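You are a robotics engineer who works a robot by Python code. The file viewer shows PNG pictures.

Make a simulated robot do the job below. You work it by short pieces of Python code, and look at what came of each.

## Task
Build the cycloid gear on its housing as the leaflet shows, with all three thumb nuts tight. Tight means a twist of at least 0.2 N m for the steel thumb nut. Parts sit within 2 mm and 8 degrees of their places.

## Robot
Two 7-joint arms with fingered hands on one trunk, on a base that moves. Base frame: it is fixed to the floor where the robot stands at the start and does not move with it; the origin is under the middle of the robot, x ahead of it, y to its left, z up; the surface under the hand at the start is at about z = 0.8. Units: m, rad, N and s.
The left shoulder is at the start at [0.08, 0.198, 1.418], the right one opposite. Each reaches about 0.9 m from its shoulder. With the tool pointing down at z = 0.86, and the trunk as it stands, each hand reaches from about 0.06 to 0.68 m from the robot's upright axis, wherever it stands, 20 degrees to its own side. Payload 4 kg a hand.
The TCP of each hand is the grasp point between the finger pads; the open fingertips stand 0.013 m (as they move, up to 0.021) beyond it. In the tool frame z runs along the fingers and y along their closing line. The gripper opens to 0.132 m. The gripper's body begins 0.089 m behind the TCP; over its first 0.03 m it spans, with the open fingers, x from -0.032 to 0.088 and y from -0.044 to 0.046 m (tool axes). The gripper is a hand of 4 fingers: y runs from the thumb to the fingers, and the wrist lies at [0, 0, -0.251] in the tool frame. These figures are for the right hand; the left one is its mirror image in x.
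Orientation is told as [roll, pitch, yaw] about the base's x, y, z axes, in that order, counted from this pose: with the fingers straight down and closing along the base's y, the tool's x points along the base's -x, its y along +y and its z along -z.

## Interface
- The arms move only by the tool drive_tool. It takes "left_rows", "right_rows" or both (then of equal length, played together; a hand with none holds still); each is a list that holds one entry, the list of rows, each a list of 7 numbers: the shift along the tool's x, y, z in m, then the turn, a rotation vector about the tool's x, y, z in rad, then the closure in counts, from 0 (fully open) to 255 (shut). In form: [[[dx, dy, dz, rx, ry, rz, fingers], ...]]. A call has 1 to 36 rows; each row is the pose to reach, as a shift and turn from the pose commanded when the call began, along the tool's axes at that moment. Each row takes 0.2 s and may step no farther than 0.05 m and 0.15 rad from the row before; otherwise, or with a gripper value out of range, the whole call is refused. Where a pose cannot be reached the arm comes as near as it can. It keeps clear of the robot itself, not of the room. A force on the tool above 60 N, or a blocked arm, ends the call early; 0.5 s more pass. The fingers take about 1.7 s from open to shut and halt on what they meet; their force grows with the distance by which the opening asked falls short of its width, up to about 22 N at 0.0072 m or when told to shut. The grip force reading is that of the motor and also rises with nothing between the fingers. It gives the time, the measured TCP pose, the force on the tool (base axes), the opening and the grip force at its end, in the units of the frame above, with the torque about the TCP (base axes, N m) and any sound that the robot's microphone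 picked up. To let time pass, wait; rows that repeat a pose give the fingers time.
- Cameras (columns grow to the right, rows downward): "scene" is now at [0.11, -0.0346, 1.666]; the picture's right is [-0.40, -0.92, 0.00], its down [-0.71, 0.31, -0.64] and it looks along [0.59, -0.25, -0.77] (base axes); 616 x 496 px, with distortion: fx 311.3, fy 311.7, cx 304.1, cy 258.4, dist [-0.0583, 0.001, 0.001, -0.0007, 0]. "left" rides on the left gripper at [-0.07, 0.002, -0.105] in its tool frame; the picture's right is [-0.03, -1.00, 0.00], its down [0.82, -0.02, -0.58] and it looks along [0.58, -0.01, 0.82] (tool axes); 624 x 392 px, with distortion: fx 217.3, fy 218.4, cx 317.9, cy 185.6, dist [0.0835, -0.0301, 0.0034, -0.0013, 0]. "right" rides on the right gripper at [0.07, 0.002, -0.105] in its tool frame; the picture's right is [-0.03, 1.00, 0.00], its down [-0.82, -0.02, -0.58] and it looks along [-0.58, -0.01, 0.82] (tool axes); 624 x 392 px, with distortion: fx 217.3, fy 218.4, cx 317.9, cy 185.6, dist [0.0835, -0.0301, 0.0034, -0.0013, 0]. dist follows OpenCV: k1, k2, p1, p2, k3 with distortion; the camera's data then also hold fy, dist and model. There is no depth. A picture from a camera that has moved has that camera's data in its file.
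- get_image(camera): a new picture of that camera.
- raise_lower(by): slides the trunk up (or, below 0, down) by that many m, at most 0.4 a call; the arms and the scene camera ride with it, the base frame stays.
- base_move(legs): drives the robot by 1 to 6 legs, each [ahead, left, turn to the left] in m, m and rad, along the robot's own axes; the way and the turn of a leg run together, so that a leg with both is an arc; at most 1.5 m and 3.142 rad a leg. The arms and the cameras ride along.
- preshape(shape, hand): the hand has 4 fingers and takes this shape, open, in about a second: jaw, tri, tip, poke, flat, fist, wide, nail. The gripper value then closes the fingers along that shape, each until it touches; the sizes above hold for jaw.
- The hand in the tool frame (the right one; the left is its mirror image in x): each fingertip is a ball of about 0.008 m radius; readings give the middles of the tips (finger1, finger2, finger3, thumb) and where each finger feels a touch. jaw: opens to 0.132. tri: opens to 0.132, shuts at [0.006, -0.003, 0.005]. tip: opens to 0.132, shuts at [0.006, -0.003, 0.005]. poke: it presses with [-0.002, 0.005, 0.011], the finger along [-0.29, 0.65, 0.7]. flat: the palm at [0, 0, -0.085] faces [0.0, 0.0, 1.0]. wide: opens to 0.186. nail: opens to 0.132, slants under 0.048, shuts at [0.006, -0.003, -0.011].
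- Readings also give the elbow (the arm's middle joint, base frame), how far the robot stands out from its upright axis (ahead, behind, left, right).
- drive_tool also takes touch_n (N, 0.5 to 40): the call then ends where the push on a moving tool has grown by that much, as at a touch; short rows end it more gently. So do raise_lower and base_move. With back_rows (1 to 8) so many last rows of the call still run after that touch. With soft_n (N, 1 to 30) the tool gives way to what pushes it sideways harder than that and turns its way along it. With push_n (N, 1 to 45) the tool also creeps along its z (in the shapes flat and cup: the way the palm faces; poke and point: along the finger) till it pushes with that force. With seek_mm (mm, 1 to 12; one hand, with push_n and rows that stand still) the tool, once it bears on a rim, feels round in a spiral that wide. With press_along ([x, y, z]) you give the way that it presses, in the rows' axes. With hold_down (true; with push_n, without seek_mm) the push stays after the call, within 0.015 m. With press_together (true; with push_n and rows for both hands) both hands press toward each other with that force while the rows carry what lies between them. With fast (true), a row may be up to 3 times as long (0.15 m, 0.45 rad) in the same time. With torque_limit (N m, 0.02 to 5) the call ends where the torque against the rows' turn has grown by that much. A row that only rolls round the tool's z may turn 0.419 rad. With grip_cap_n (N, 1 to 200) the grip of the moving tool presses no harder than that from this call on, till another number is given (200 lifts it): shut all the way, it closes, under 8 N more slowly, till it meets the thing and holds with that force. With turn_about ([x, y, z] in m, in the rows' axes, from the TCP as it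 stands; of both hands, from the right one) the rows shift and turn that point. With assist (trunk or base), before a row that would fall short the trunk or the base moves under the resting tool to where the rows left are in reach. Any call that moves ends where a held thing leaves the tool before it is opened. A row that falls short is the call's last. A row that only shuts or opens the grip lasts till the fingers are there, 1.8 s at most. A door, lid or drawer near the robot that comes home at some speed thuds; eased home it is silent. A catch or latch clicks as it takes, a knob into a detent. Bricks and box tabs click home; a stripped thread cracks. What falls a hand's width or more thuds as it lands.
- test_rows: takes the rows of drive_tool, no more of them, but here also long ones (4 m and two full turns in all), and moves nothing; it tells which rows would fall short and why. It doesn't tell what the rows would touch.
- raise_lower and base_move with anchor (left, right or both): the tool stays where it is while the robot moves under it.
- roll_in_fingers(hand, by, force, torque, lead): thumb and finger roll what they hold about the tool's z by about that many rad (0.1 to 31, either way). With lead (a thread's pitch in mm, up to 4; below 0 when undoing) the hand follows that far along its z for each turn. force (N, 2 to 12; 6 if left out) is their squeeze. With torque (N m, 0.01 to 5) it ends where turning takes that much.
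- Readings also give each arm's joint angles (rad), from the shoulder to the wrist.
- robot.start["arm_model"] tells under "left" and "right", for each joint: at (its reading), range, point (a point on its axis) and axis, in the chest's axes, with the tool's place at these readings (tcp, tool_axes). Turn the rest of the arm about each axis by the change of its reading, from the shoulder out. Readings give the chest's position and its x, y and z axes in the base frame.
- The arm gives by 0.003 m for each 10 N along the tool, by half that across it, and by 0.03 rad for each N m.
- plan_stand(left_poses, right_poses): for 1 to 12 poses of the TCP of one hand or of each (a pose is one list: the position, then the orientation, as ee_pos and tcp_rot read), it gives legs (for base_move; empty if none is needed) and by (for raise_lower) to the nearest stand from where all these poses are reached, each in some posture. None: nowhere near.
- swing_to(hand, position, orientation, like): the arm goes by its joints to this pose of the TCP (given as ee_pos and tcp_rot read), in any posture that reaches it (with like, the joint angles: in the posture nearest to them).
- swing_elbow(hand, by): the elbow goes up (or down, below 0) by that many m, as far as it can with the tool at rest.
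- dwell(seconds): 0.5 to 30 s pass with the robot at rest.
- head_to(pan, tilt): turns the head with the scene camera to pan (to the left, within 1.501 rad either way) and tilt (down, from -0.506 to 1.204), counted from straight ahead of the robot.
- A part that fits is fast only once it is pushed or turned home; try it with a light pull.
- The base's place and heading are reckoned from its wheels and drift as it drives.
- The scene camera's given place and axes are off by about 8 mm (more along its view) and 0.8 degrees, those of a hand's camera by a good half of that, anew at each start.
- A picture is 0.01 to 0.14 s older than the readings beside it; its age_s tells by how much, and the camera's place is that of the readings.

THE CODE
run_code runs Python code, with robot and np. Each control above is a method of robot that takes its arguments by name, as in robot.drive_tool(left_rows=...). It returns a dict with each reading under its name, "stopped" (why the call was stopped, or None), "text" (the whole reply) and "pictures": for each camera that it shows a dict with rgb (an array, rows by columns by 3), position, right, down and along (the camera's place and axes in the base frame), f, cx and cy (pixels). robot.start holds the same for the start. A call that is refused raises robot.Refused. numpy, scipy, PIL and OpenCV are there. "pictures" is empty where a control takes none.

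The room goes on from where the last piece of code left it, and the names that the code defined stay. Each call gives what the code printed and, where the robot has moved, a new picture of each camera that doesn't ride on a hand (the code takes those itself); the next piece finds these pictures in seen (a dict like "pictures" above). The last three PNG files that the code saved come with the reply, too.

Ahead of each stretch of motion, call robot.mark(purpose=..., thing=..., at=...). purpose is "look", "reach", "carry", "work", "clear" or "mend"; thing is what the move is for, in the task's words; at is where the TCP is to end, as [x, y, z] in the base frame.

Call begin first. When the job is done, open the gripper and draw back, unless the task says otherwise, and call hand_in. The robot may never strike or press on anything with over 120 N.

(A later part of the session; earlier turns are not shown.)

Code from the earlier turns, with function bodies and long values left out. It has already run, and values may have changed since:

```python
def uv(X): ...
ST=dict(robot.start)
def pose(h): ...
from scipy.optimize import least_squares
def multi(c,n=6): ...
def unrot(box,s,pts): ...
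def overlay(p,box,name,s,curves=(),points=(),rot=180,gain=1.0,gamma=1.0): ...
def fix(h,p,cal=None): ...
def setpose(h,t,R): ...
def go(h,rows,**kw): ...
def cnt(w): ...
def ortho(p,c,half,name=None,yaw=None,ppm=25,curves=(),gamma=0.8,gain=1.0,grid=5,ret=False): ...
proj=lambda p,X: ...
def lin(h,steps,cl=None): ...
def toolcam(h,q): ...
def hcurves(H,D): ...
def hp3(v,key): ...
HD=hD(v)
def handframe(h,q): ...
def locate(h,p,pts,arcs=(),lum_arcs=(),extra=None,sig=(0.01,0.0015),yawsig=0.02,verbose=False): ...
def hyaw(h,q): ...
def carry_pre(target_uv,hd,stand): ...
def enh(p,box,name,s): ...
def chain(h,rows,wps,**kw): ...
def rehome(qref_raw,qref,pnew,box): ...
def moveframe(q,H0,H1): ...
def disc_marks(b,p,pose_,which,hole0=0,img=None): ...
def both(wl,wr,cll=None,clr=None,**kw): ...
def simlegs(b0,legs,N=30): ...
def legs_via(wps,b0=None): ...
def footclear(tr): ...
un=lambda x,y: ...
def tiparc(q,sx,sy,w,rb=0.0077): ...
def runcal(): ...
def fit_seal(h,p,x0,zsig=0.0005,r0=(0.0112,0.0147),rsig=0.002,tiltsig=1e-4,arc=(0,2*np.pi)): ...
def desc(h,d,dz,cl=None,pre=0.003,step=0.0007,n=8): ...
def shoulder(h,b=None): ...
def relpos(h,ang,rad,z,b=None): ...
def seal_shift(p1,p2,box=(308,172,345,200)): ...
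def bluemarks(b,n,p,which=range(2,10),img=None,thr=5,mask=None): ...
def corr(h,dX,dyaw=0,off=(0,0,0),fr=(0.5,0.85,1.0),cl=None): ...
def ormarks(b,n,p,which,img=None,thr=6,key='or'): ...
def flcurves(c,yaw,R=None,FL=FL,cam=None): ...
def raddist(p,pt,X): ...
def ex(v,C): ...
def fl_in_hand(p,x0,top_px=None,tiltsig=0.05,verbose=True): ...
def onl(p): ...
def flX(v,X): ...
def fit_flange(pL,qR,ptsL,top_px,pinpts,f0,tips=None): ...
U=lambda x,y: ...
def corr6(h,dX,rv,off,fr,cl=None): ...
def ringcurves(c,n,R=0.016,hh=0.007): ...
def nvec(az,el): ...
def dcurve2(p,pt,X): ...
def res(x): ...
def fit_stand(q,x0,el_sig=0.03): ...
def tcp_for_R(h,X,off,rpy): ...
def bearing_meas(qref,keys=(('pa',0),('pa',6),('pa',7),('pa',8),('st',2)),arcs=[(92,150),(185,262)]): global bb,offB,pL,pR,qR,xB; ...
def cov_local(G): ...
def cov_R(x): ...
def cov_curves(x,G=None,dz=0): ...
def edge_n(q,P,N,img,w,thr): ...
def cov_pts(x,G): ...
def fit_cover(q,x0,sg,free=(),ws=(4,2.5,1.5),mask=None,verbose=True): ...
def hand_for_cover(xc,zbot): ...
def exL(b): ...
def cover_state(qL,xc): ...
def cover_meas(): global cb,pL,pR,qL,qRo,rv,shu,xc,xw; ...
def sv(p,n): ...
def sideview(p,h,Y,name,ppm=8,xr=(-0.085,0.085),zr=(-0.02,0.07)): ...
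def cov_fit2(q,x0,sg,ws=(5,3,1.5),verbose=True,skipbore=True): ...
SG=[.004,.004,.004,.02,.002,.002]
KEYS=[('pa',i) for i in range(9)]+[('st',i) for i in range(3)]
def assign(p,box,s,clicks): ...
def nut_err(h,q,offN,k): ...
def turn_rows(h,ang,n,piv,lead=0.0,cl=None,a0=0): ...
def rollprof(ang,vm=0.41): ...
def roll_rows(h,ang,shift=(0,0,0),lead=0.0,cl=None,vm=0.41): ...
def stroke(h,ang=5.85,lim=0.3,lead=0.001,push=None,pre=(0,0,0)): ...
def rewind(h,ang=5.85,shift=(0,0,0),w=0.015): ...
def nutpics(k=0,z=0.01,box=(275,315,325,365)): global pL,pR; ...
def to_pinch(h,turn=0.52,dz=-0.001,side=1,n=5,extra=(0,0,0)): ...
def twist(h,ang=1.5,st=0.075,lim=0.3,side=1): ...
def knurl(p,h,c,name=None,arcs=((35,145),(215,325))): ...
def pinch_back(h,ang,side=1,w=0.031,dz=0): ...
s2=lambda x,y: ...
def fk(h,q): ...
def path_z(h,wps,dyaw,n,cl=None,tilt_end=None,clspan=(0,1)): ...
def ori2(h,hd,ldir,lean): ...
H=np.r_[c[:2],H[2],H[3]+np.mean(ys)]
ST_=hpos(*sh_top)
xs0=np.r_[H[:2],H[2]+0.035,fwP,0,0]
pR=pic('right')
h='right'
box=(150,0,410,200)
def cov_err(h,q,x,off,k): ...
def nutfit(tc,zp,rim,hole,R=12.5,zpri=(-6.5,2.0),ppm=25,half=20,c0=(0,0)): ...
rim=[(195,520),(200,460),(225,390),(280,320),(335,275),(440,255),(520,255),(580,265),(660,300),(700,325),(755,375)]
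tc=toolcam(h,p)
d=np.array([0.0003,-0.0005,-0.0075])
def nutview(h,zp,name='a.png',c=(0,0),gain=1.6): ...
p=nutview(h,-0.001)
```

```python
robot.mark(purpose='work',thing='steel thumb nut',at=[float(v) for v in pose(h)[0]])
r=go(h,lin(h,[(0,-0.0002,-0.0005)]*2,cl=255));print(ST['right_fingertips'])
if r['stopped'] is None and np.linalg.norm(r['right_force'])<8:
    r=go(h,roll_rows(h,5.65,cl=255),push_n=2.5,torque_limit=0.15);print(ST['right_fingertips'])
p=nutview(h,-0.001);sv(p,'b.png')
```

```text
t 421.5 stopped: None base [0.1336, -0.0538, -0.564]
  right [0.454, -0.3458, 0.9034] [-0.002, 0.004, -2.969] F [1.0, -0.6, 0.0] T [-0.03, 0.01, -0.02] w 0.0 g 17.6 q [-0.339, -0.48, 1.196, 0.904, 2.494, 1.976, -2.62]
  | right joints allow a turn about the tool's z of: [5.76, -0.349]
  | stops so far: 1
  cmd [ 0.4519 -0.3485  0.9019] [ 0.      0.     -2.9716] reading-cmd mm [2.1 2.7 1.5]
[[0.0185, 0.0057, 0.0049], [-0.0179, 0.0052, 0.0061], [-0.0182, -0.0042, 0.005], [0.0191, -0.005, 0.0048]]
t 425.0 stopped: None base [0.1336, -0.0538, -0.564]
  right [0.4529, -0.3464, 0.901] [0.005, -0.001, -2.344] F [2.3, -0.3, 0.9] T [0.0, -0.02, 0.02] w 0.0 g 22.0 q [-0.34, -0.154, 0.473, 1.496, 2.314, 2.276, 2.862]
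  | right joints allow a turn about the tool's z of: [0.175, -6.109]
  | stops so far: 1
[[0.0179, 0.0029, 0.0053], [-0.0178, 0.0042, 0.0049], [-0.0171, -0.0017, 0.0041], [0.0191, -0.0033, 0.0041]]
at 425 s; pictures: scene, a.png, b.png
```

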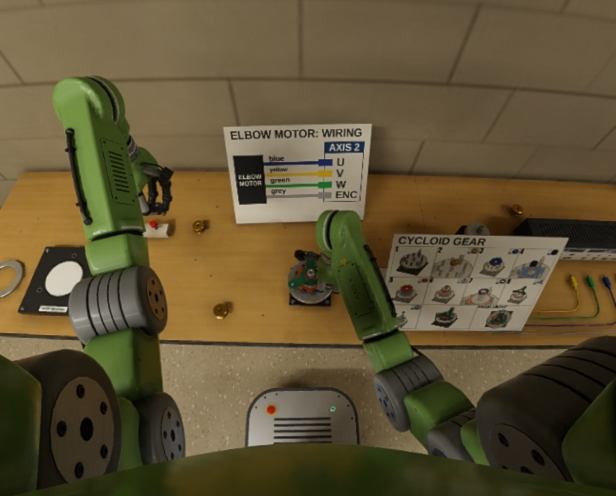

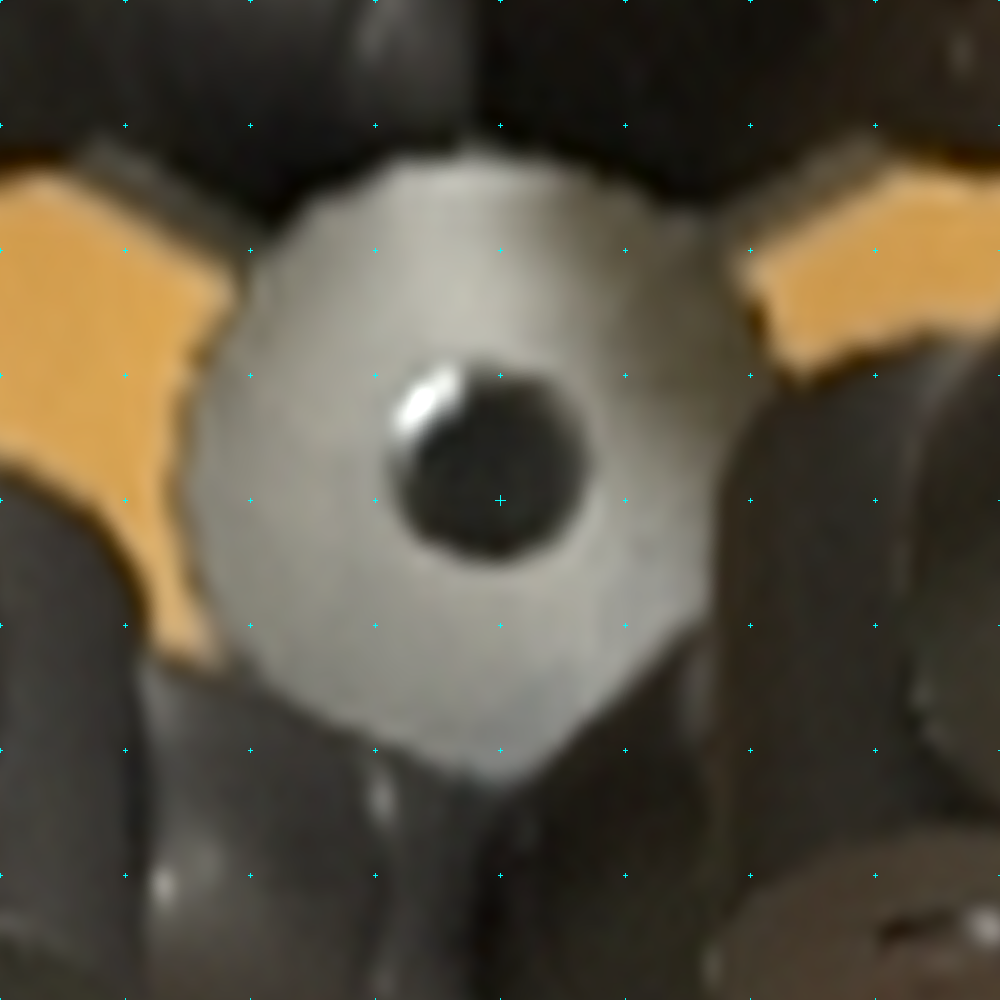

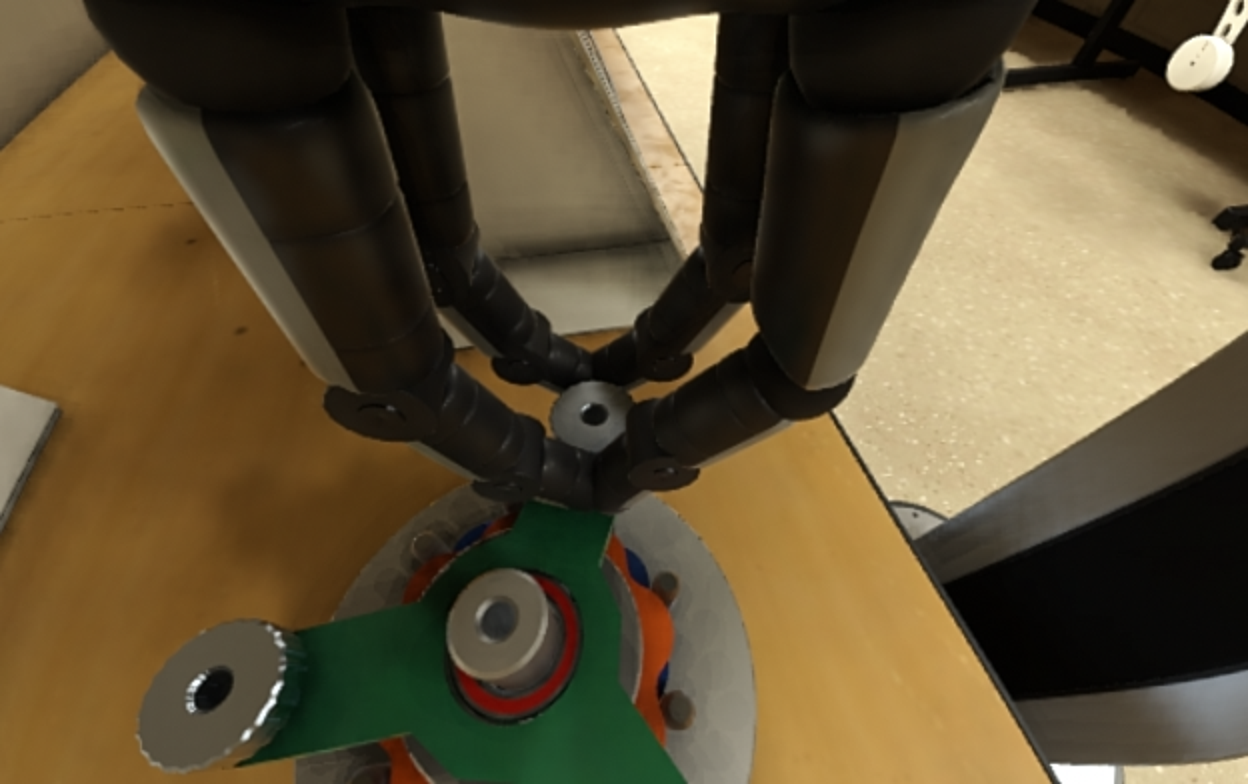

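```python
print(uv(ST['right_elbow']),ST['chest position'])
r=rewind(h,ang=5.85,shift=(0,0,0.0005),w=0.015)
print(uv(ST['right_elbow']),ST['chest position'])
p=nutview(h,-0.001);overlay(p,box,'b.png',5,gamma=0.7)
```

```text
[ 0.2779 -0.1519  1.1132] [0.1354, -0.0544, 1.4286]
t 429.6 stopped: None base [0.1336, -0.0538, -0.564]
  right [0.4524, -0.3459, 0.9007] [0.001, -0.003, -2.768] F [-0.2, -0.5, 0.4] T [-0.01, -0.01, 0.0] w 0.0153 g 0.1 q [-0.342, -0.428, 1.073, 0.991, 2.473, 2.009, -2.836]
  | right joints allow a turn about the tool's z of: [5.934, -0.175]
  | stops so far: 1
  cmd [ 0.4529 -0.3464  0.9015] [ 0.005   0.0012 -2.7772] reading-cmd mm [-0.5  0.5 -0.8]
[ 0.277  -0.1531  1.1675] [0.1346, -0.0542, 1.4328]
at 430 s; pictures: scene, a.png, b.png
```

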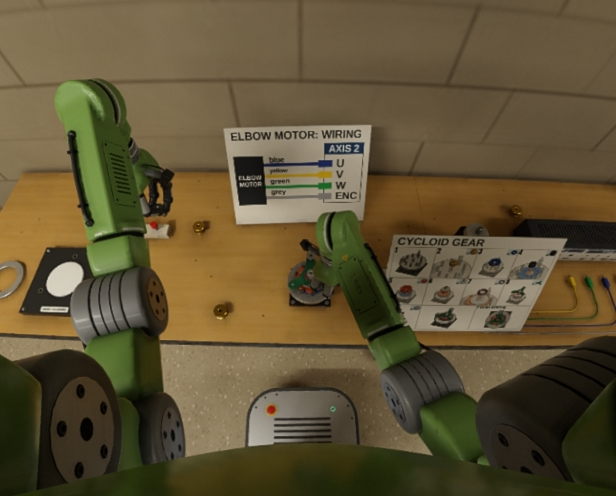

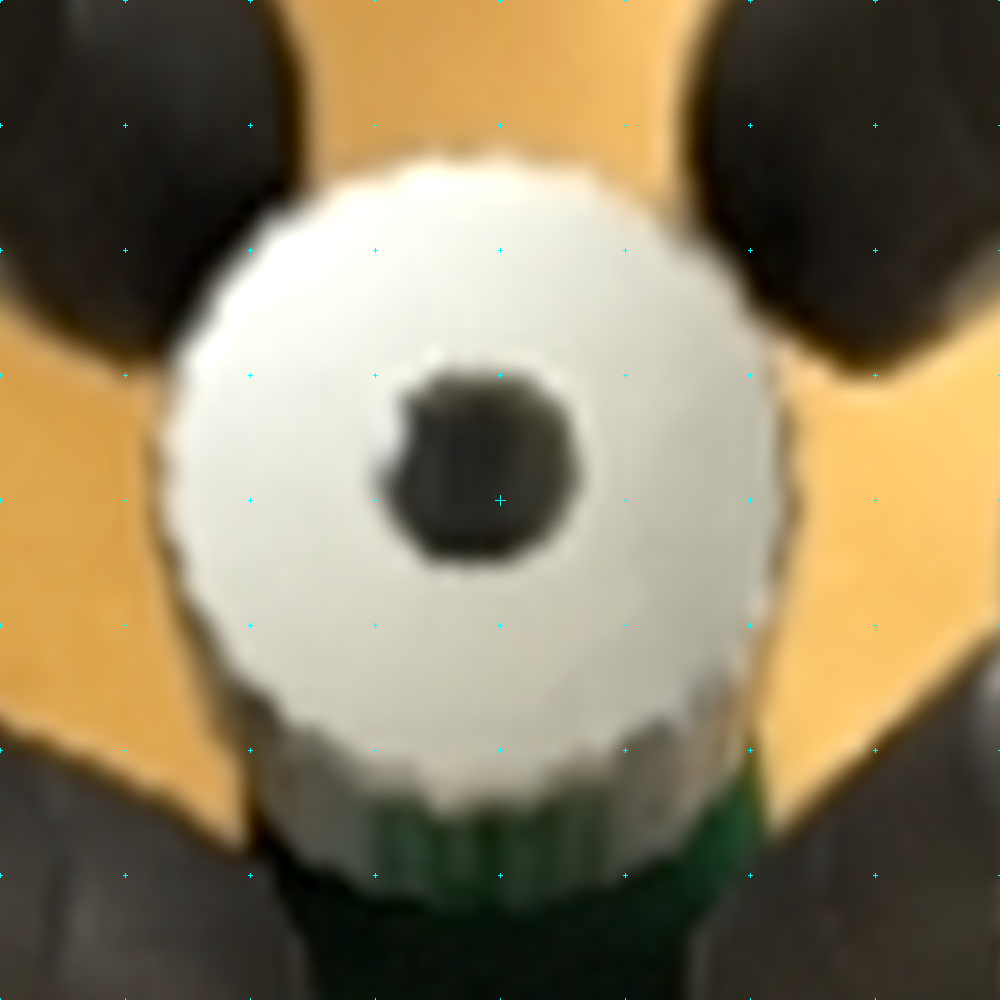

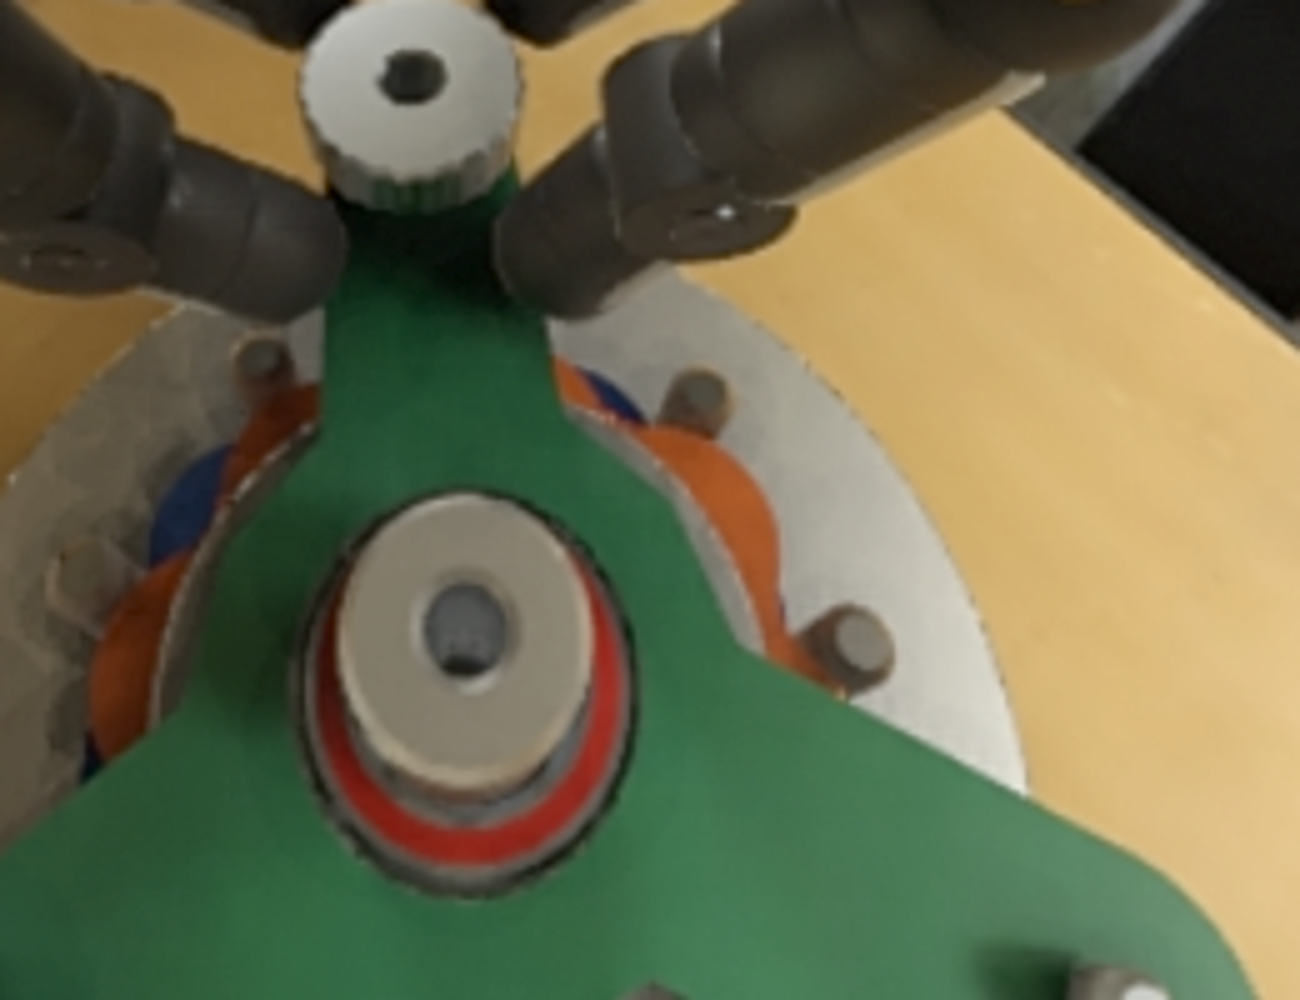

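```python
def nut_h(h,q,app,zp,k):
    tc=toolcam(h,q);F=handframe(h,q);o=q['t']+F@tc['position'];P=q['t']+F@np.array([app[0]/1000,app[1]/1000,zp]);S=hp3({'H':H},('st',k))
    d=P-o;t=((S-o)[:2]@d[:2])/(d[:2]@d[:2]);X=o+t*d
    print('nut top above stud top mm',round((X[2]-S[2])*1000,2),'miss',((X-S)[:2]*1000).round(2),'stud in hand',(F.T@(S-q['t'])*1000).round(2),'TCP',q['t'].round(4))
pts=assign(p,box,5,[(703,395),(862,642),(262,358),(80,577)])
shu=unrot(box,5,{0:(467,623)})[0]
q=locate(h,p,pts,arcs=[],extra=exL,yawsig=0.02)
x=cov_fit2(q,xs0,SG);cov_err(h,q,x,np.zeros(3),2)
nut_h(h,q,(-0.9,1.1),-0.001,2)
sv(p,'a.png')
```

```text
('pa', 7) 10.7; ('pa', 6) 11.6; ('pa', 0) 9.5; ('pa', 1) 11.9; 
  located: d mm [-0.1  1.6  3.   0.4  0.5 -6.7] sd [0.14 0.14 0.38 1.48 1.49 2.76] pt res [-1.   1.1  0.1 -0.3  1.6 -0.6 -1.5  0.4  0.9 -0.5]
  cover [ 502.24 -320.24  886.33] yaw,tilts deg [205.03   0.01  -0.  ] sd [0.16 0.1  0.48] [0.1  0.11 0.11] med 0.25 26 0
by the cover: housing mm [ 0.09 -0.63  8.73]  hand mm [0.47 0.43 8.73]
nut top above stud top mm 10.37 miss [-0.03  0.06] stud in hand [-0.93  0.08 -9.94] TCP [ 0.4509 -0.3437  0.9021]
at 430 s; pictures: a.png
```

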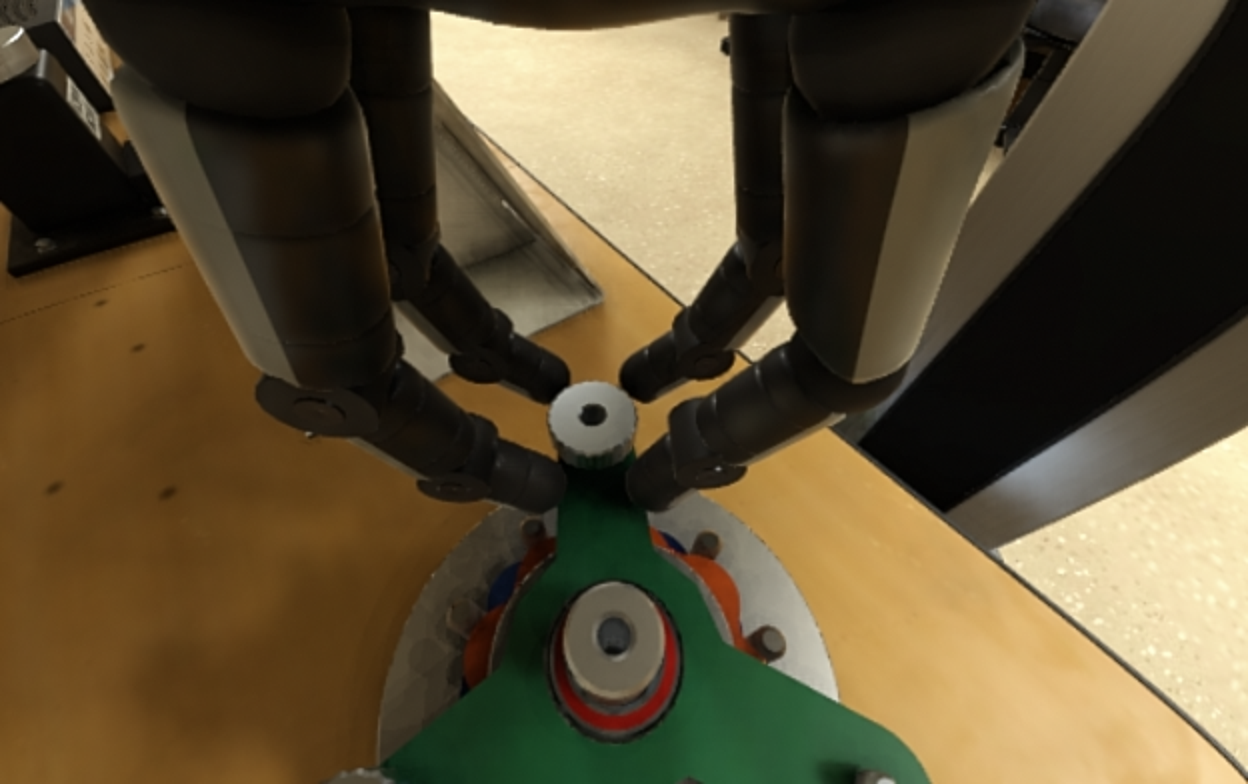

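```python
for i in range(3):
    r=stroke(h,ang=5.85,lim=0.13,lead=0.001,pre=(0,-0.0003 if i==0 else 0,0))
    if r['stopped'] or np.linalg.norm(r[h+'_force'])>9: break
    r=rewind(h,ang=5.85,shift=(0,0,0.0004),w=0.015)
    if r['stopped']: break
p=nutview(h,-0.001);overlay(p,box,'b.png',5,gamma=0.7)
```

```text
t 434.1 stopped: None base [0.1336, -0.0538, -0.564]
  right [0.4534, -0.3457, 0.9011] [0.0, 0.0, -2.336] F [1.7, 0.9, 0.5] T [0.04, 0.01, 0.04] w 0.0 g 16.5 q [-0.339, -0.105, 0.377, 1.546, 2.307, 2.29, 2.847]
  | right joints allow a turn about the tool's z of: [0.175, -6.109]
  | stops so far: 1
  cmd [ 0.4529 -0.3467  0.9006] [ 0.005 -0.001 -2.344] reading-cmd mm [0.5 1.  0.5]
t 439.2 stopped: None base [0.1336, -0.0538, -0.564]
  right [0.4546, -0.3457, 0.8995] [0.005, 0.001, -2.773] F [0.1, 0.1, -0.5] T [0.01, 0.0, 0.0] w 0.0143 g 0.0 q [-0.342, -0.419, 1.042, 1.025, 2.466, 2.016, -2.834]
  | right joints allow a turn about the tool's z of: [5.934, -0.175]
  | stops so far: 1
  cmd [ 0.4529 -0.3467  0.901 ] [ 0.005   0.0012 -2.7772] reading-cmd mm [ 1.7  1.  -1.5]
t 443.7 stopped: None base [0.1336, -0.0538, -0.564]
  right [0.4539, -0.347, 0.8991] [0.0, -0.001, -2.346] F [2.4, 0.7, 0.3] T [0.0, 0.01, 0.0] w 0.0 g 22.0 q [-0.339, -0.098, 0.36, 1.553, 2.314, 2.279, 2.861]
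  | right joints allow a turn about the tool's z of: [0.175, -6.109]
  | stops so far: 1
  cmd [ 0.4529 -0.3467  0.9   ] [ 0.005 -0.001 -2.344] reading-cmd mm [ 1.  -0.3 -0.9]
t 448.3 stopped: None base [0.1336, -0.0538, -0.564]
  right [0.4531, -0.3449, 0.8999] [-0.003, 0.0, -2.768] F [-0.8, -1.1, -0.1] T [-0.01, -0.01, 0.03] w 0.0151 g 0.1 q [-0.34, -0.412, 1.038, 1.021, 2.47, 2.021, -2.845]
  | right joints allow a turn about the tool's z of: [5.934, -0.175]
  | stops so far: 1
  cmd [ 0.4529 -0.3467  0.9004] [ 0.005   0.0012 -2.7772] reading-cmd mm [ 0.2  1.8 -0.5]
t 451.4 stopped: stopped in row 12 (right hand): the torque grew by the amount asked; the commanded pose is now the measured one base [0.1336, -0.0538, -0.564]
  right [0.4527, -0.3414, 0.9003] [0.01, -0.003, 0.399] F [-1.0, 5.1, 1.5] T [0.03, -0.01, -0.01] w 0.0 g 9.4 q [-0.342, -0.248, 0.667, 1.337, 2.381, 2.19, 0.178]
  | right joints allow a turn about the tool's z of: [2.793, -3.316]
  | stops so far: 1
  | stopped in row 12 (right hand): the torque grew by the amount asked; the commanded pose is now the measured one
at 451 s; pictures: scene, a.png, b.png
```

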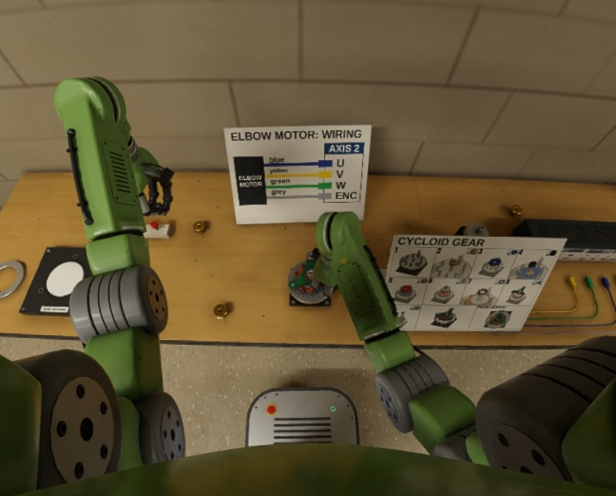

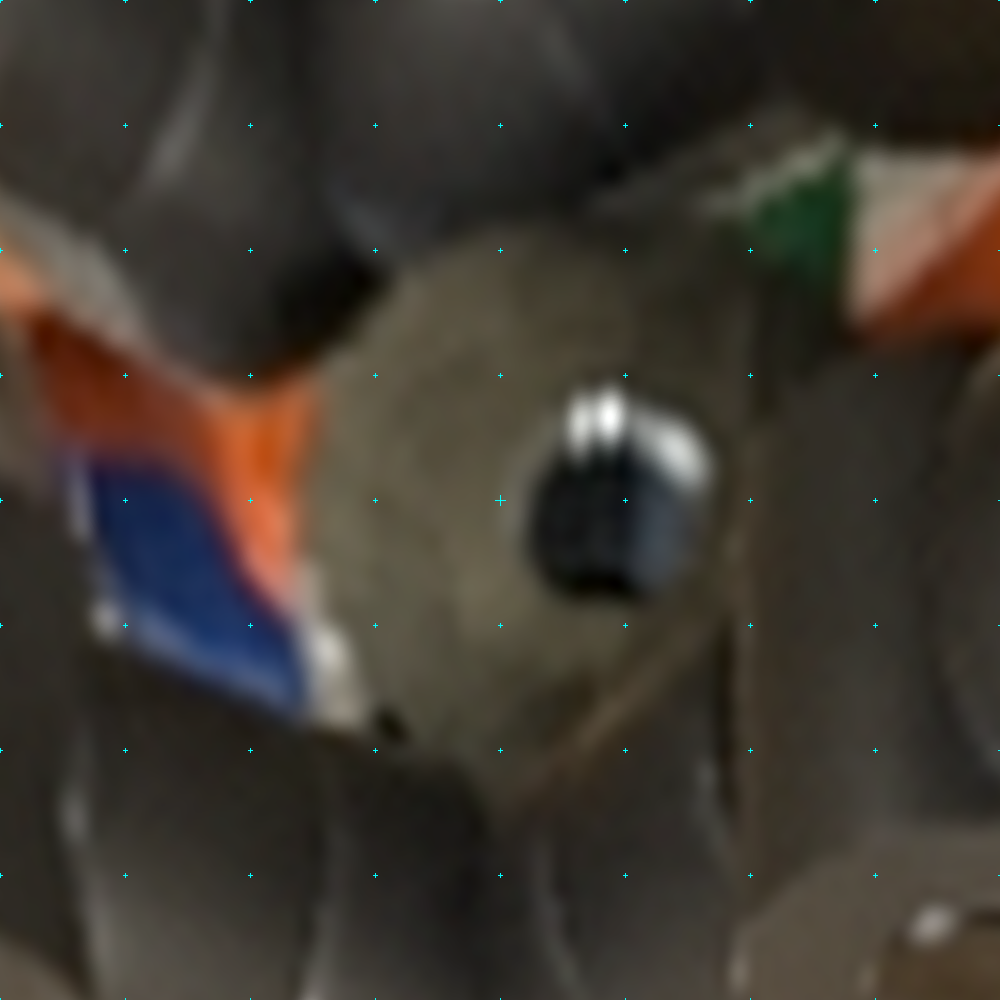

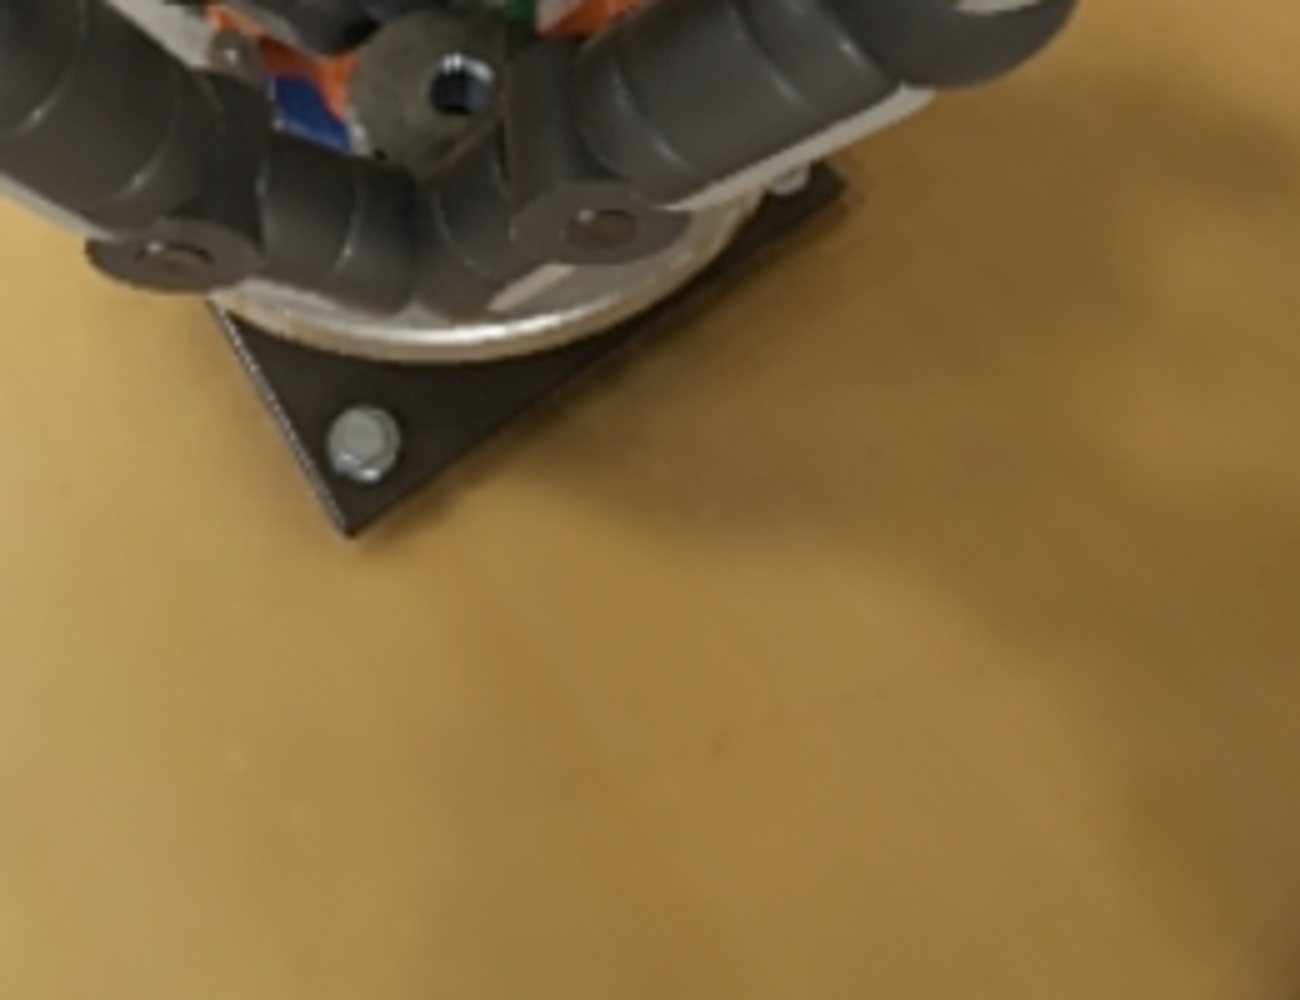

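```python
print(ST['right_fingertips'],ST.get('right_touch'));print(r['text'])
sv(p,'a.png')
ortho(toolcam(h,p),[0,0.01,-0.005],0.05,'b.png',yaw=0,ppm=10,gamma=0.6,grid=10)
```

```text
[[0.0176, 0.0042, 0.003], [-0.0187, 0.0111, 0.0066], [-0.018, 0.0012, 0.0019], [0.0191, -0.0037, 0.0036]] [[0.014, 0.0073, -0.0123], [-0.0144, 0.0045, -0.0123], [-0.0138, -0.0069, -0.0123], [0.0138, -0.0085, -0.0123]]
time: 451.4
left_ee_pos: [0.7413, -0.0687, 1.1181]
left_tcp_rot: [0.004, 0.0, -2.486]
left_force: [0.3, -0.2, 0.2]
left_ft_torque: [0.0, -0.01, -0.01]
left_width: 0.0
left_grip_force: 21.9
left_shape: tip
left_fingertips: [[-0.0184, 0.0043, 0.0039], [0.018, 0.0051, 0.003], [0.0177, -0.004, 0.0042], [-0.018, -0.0051, 0.0039]]
left_joint angles: [0.258, -0.044, 1.41, 0.661, 1.963, 2.735, 1.356]
left_elbow: [0.4591, 0.0176, 1.2635]
right_ee_pos: [0.4527, -0.3414, 0.9003]
right_tcp_rot: [0.01, -0.003, 0.399]
right_force: [-1.0, 5.1, 1.5]
right_ft_torque: [0.03, -0.01, -0.01]
right_width: 0.0
right_grip_force: 9.4
right_shape: tip
right_fingertips: [[0.0176, 0.0042, 0.003], [-0.0187, 0.0111, 0.0066], [-0.018, 0.0012, 0.0019], [0.0191, -0.0037, 0.0036]]
right_joint angles: [-0.342, -0.248, 0.667, 1.337, 2.381, 2.19, 0.178]
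right_elbow: [0.1543, -0.2757, 1.1321]
right joints allow a turn about the tool's z of: [2.793, -3.316]
trunk travel left (down, up): [-0.843, -0.003]
robot x, y, heading: [0.1336, -0.0538, -0.564]
stands out: [0.578, 0.275, 0.364, 0.284]
chest position: [0.135, -0.0534, 1.4334]
chest axes: [[0.8432, -0.5376, -0.0016], [0.5376, 0.8432, -0.0006], [0.0017, -0.0004, 1.0]]
head pan, tilt: [-0.002, 1.098]
stops so far: 1
stopped in row 12 (right hand): the torque grew by the amount asked; the commanded pose is now the measured one
at 451 s; pictures: a.png, b.png
```

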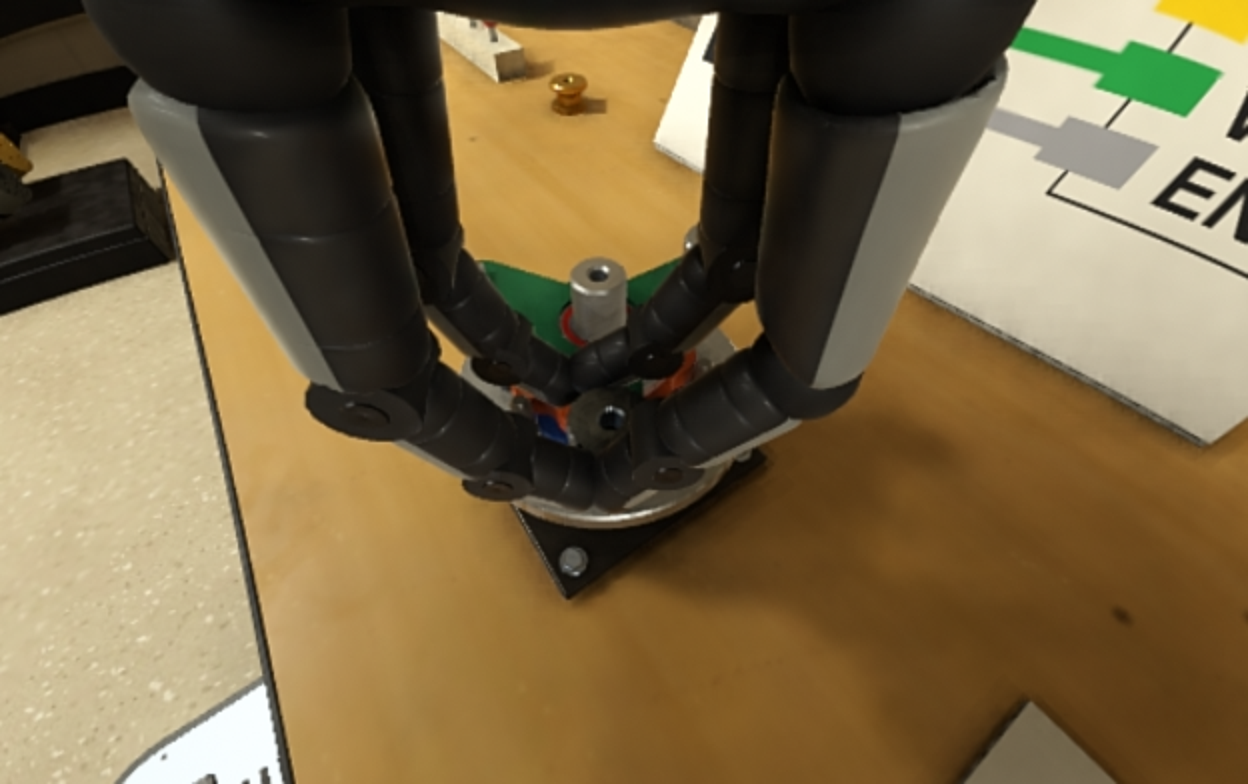

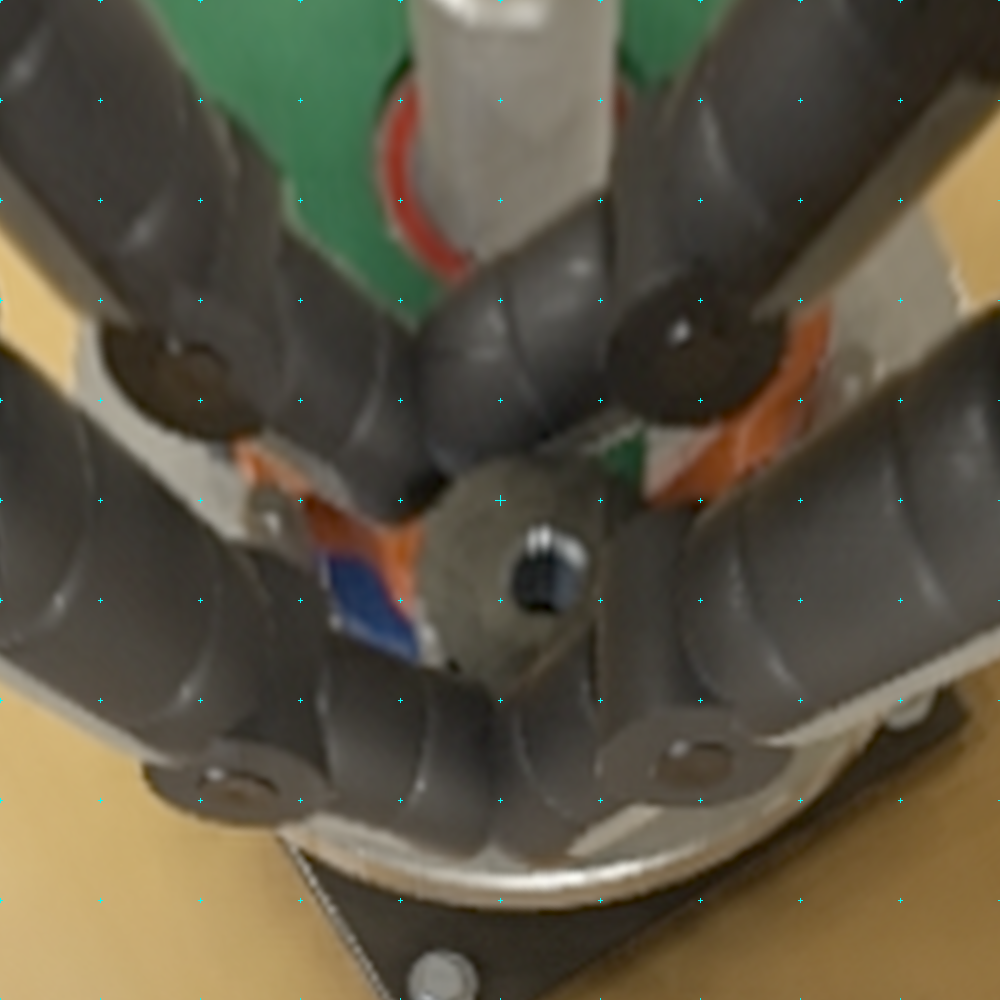

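```python
bx2=(230,80,410,280)
q0=fix(h,p)
overlay(p,bx2,'a.png',5,gamma=0.7)
overlay(q0,bx2,'b.png',5,curves=cov_curves(xs0)+hcurves(H,HD)[-2:],points=[hp3({'H':H},k) for k in KEYS]+[ST_],gamma=0.7)
```

```text
at 451 s; pictures: a.png, b.png
```

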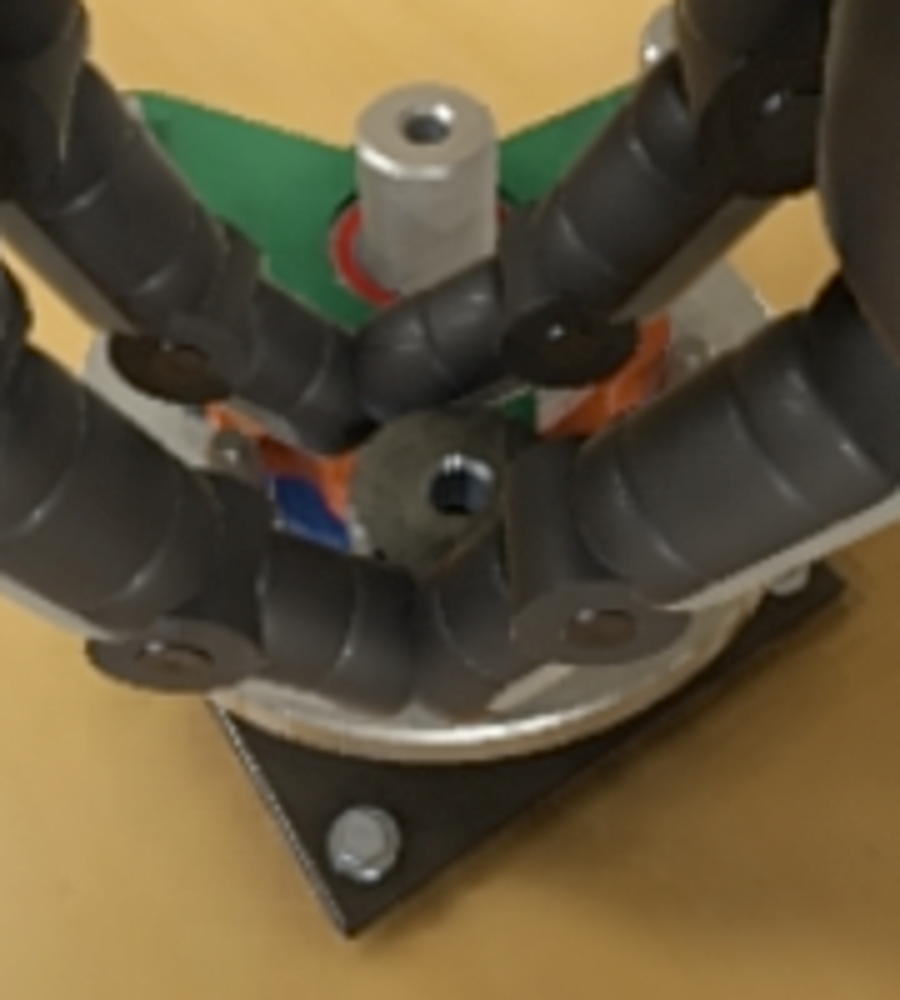

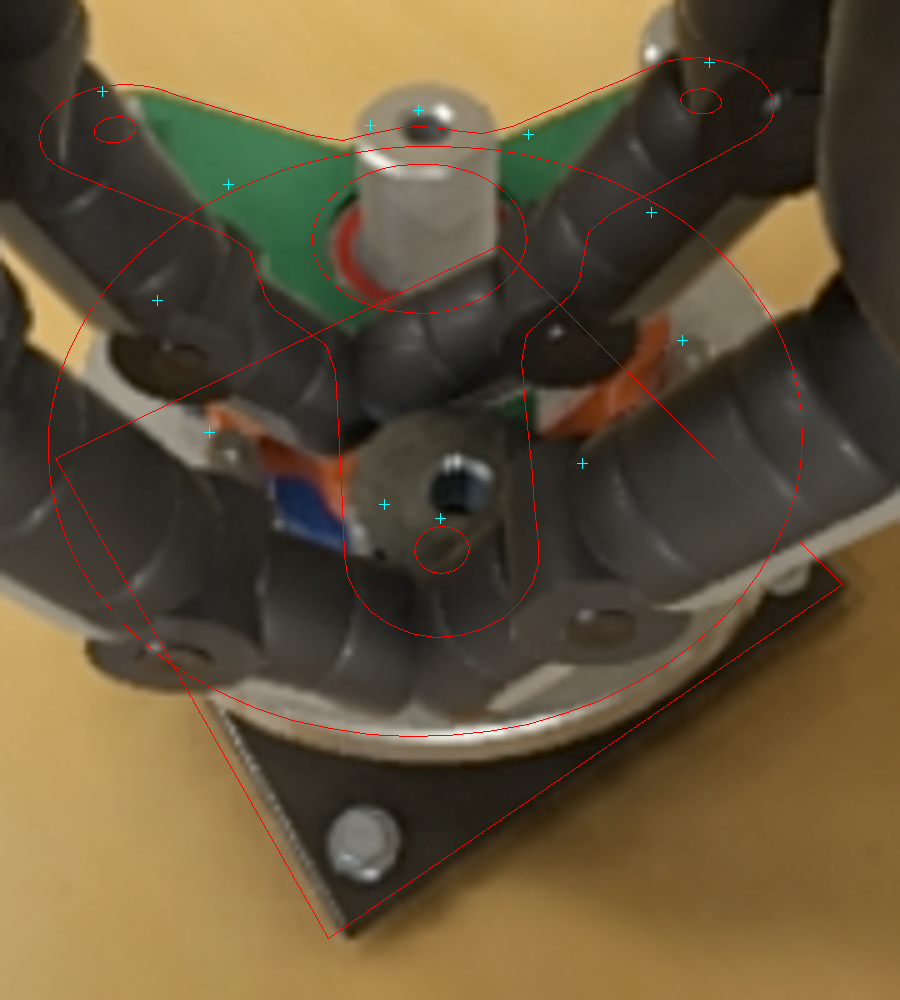

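```python
pts=assign(p,bx2,5,[(228,448),(695,353)])
for cxy in [(348,936),(846,586)]:
    u=np.array(unrot(bx2,5,{0:cxy})[0]);k=min([('bc',i) for i in range(4)],key=lambda k:np.linalg.norm(proj(q0,hp3({'H':H},k))[0]-u));pts[k]=u
shu=unrot(bx2,5,{0:(426,123)})[0]
q=locate(h,p,pts,arcs=[],extra=exL,yawsig=0.01)
nut_h(h,q,(4.3,-0.2),-0.001,2)
overlay(q,bx2,'b.png',5,curves=cov_curves(xs0)+hcurves(H,HD)[-2:],points=[hp3({'H':H},k) for k in KEYS]+[ST_],gamma=0.7)
```

```text
('pa', 7) 3.7; ('pa', 1) 3.1; 
  located: d mm [-1.1  2.1  3.2  0.1  0.6 -7.8] sd [0.41 0.3  0.55 1.47 1.48 4.49] pt res [-0.4  1.   1.5  1.   0.5 -1.8 -0.5 -0.7 -1.2 -0.8]
nut top above stud top mm 9.45 miss [-0.15  0.38] stud in hand [ 4.78 -0.96 -9.39] TCP [ 0.4503 -0.3399  0.9016]
at 451 s; pictures: b.png
```

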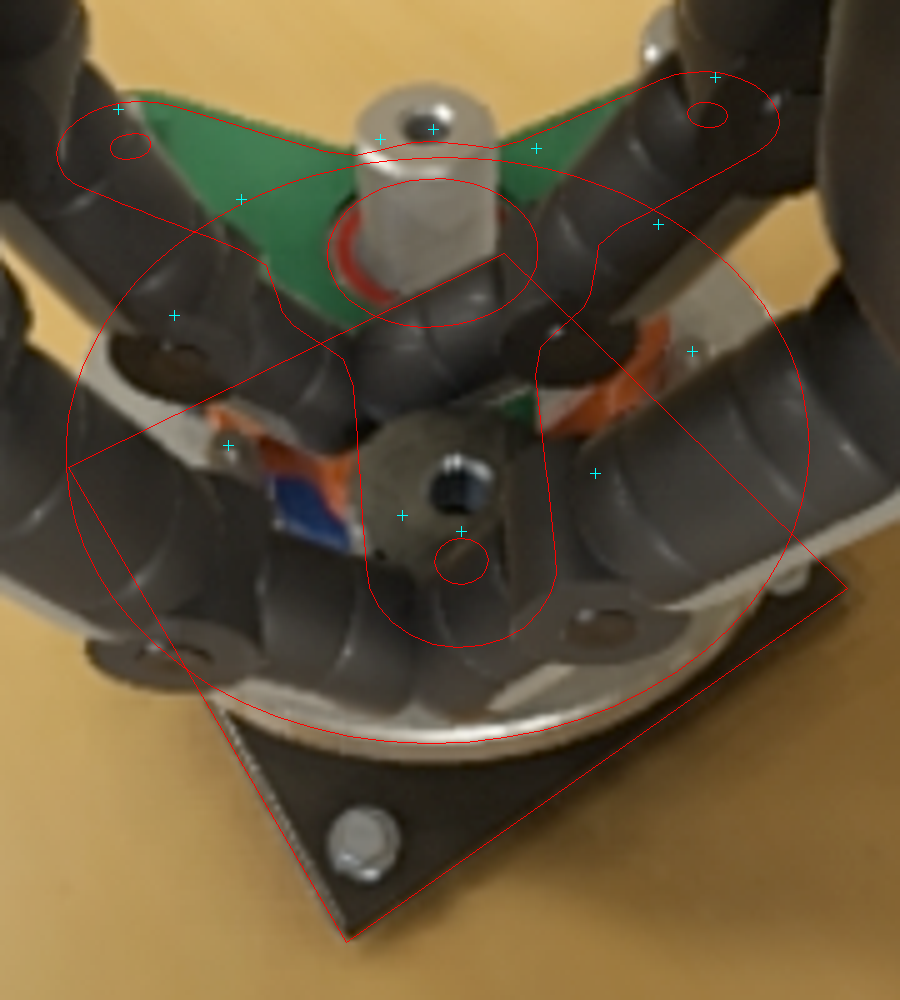

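```python
def pinch_from(h,shift,turn,dz,n=6,w0=0.017):
    p0,R0=pose(h);s=np.array(shift,float)
    setpose(h,p0+s,R0);more=to_pinch(h,turn=turn,dz=dz,n=n);setpose(h,p0,R0)
    t=R0.T@s
    return lin(h,[s*0.5,s],cl=cnt(w0))+[[float(m[0]+t[0]),float(m[1]+t[1]),float(m[2]+t[2]),*m[3:]] for m in more]
rows=pinch_from(h,(0.0005,-0.0048,0),-0.65,-0.0005)
print(np.round(rows,4))
r=go(h,rows)
p=nutview(h,-0.0015,c=(0,0.018));sv(p,'b.png');print(ST['right_fingertips'])
```

```text
[[  0.0007  -0.0023  -0.       0.       0.       0.     222.1591]
 [  0.0014  -0.0046  -0.0001   0.       0.       0.     222.1591]
 [  0.0036  -0.0049   0.       0.       0.      -0.1083 207.4647]
 [  0.0066  -0.0058   0.0001   0.       0.      -0.2167 201.5137]
 [  0.0099  -0.0075   0.0002   0.       0.      -0.325  197.1926]
 [  0.0129  -0.0099   0.0003   0.       0.      -0.4333 195.2599]
 [  0.015   -0.0128   0.0004   0.       0.      -0.5417 195.1136]
 [  0.0157  -0.0155   0.0004   0.       0.      -0.65   195.1136]]
t 453.5 stopped: None base [0.1336, -0.0538, -0.564]
  right [0.4435, -0.3654, 0.9002] [0.001, -0.006, 1.055] F [0.2, -0.8, 1.1] T [-0.01, 0.0, 0.04] w 0.0301 g 0.1 q [-0.281, -0.3, 0.752, 1.29, 2.395, 2.161, -0.524]
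  | right joints allow a turn about the tool's z of: [3.665, -2.618]
  | stops so far: 1
  cmd [ 0.4442 -0.3618  0.8996] [ 0.0061 -0.0084  1.049 ] reading-cmd mm [-0.7 -3.6  0.6]
[[0.0183, 0.0224, 0.0043], [-0.0175, 0.0238, 0.0046], [-0.018, -0.0232, 0.0045], [0.0191, -0.023, 0.0048]]
at 453 s; pictures: scene, a.png, b.png
```

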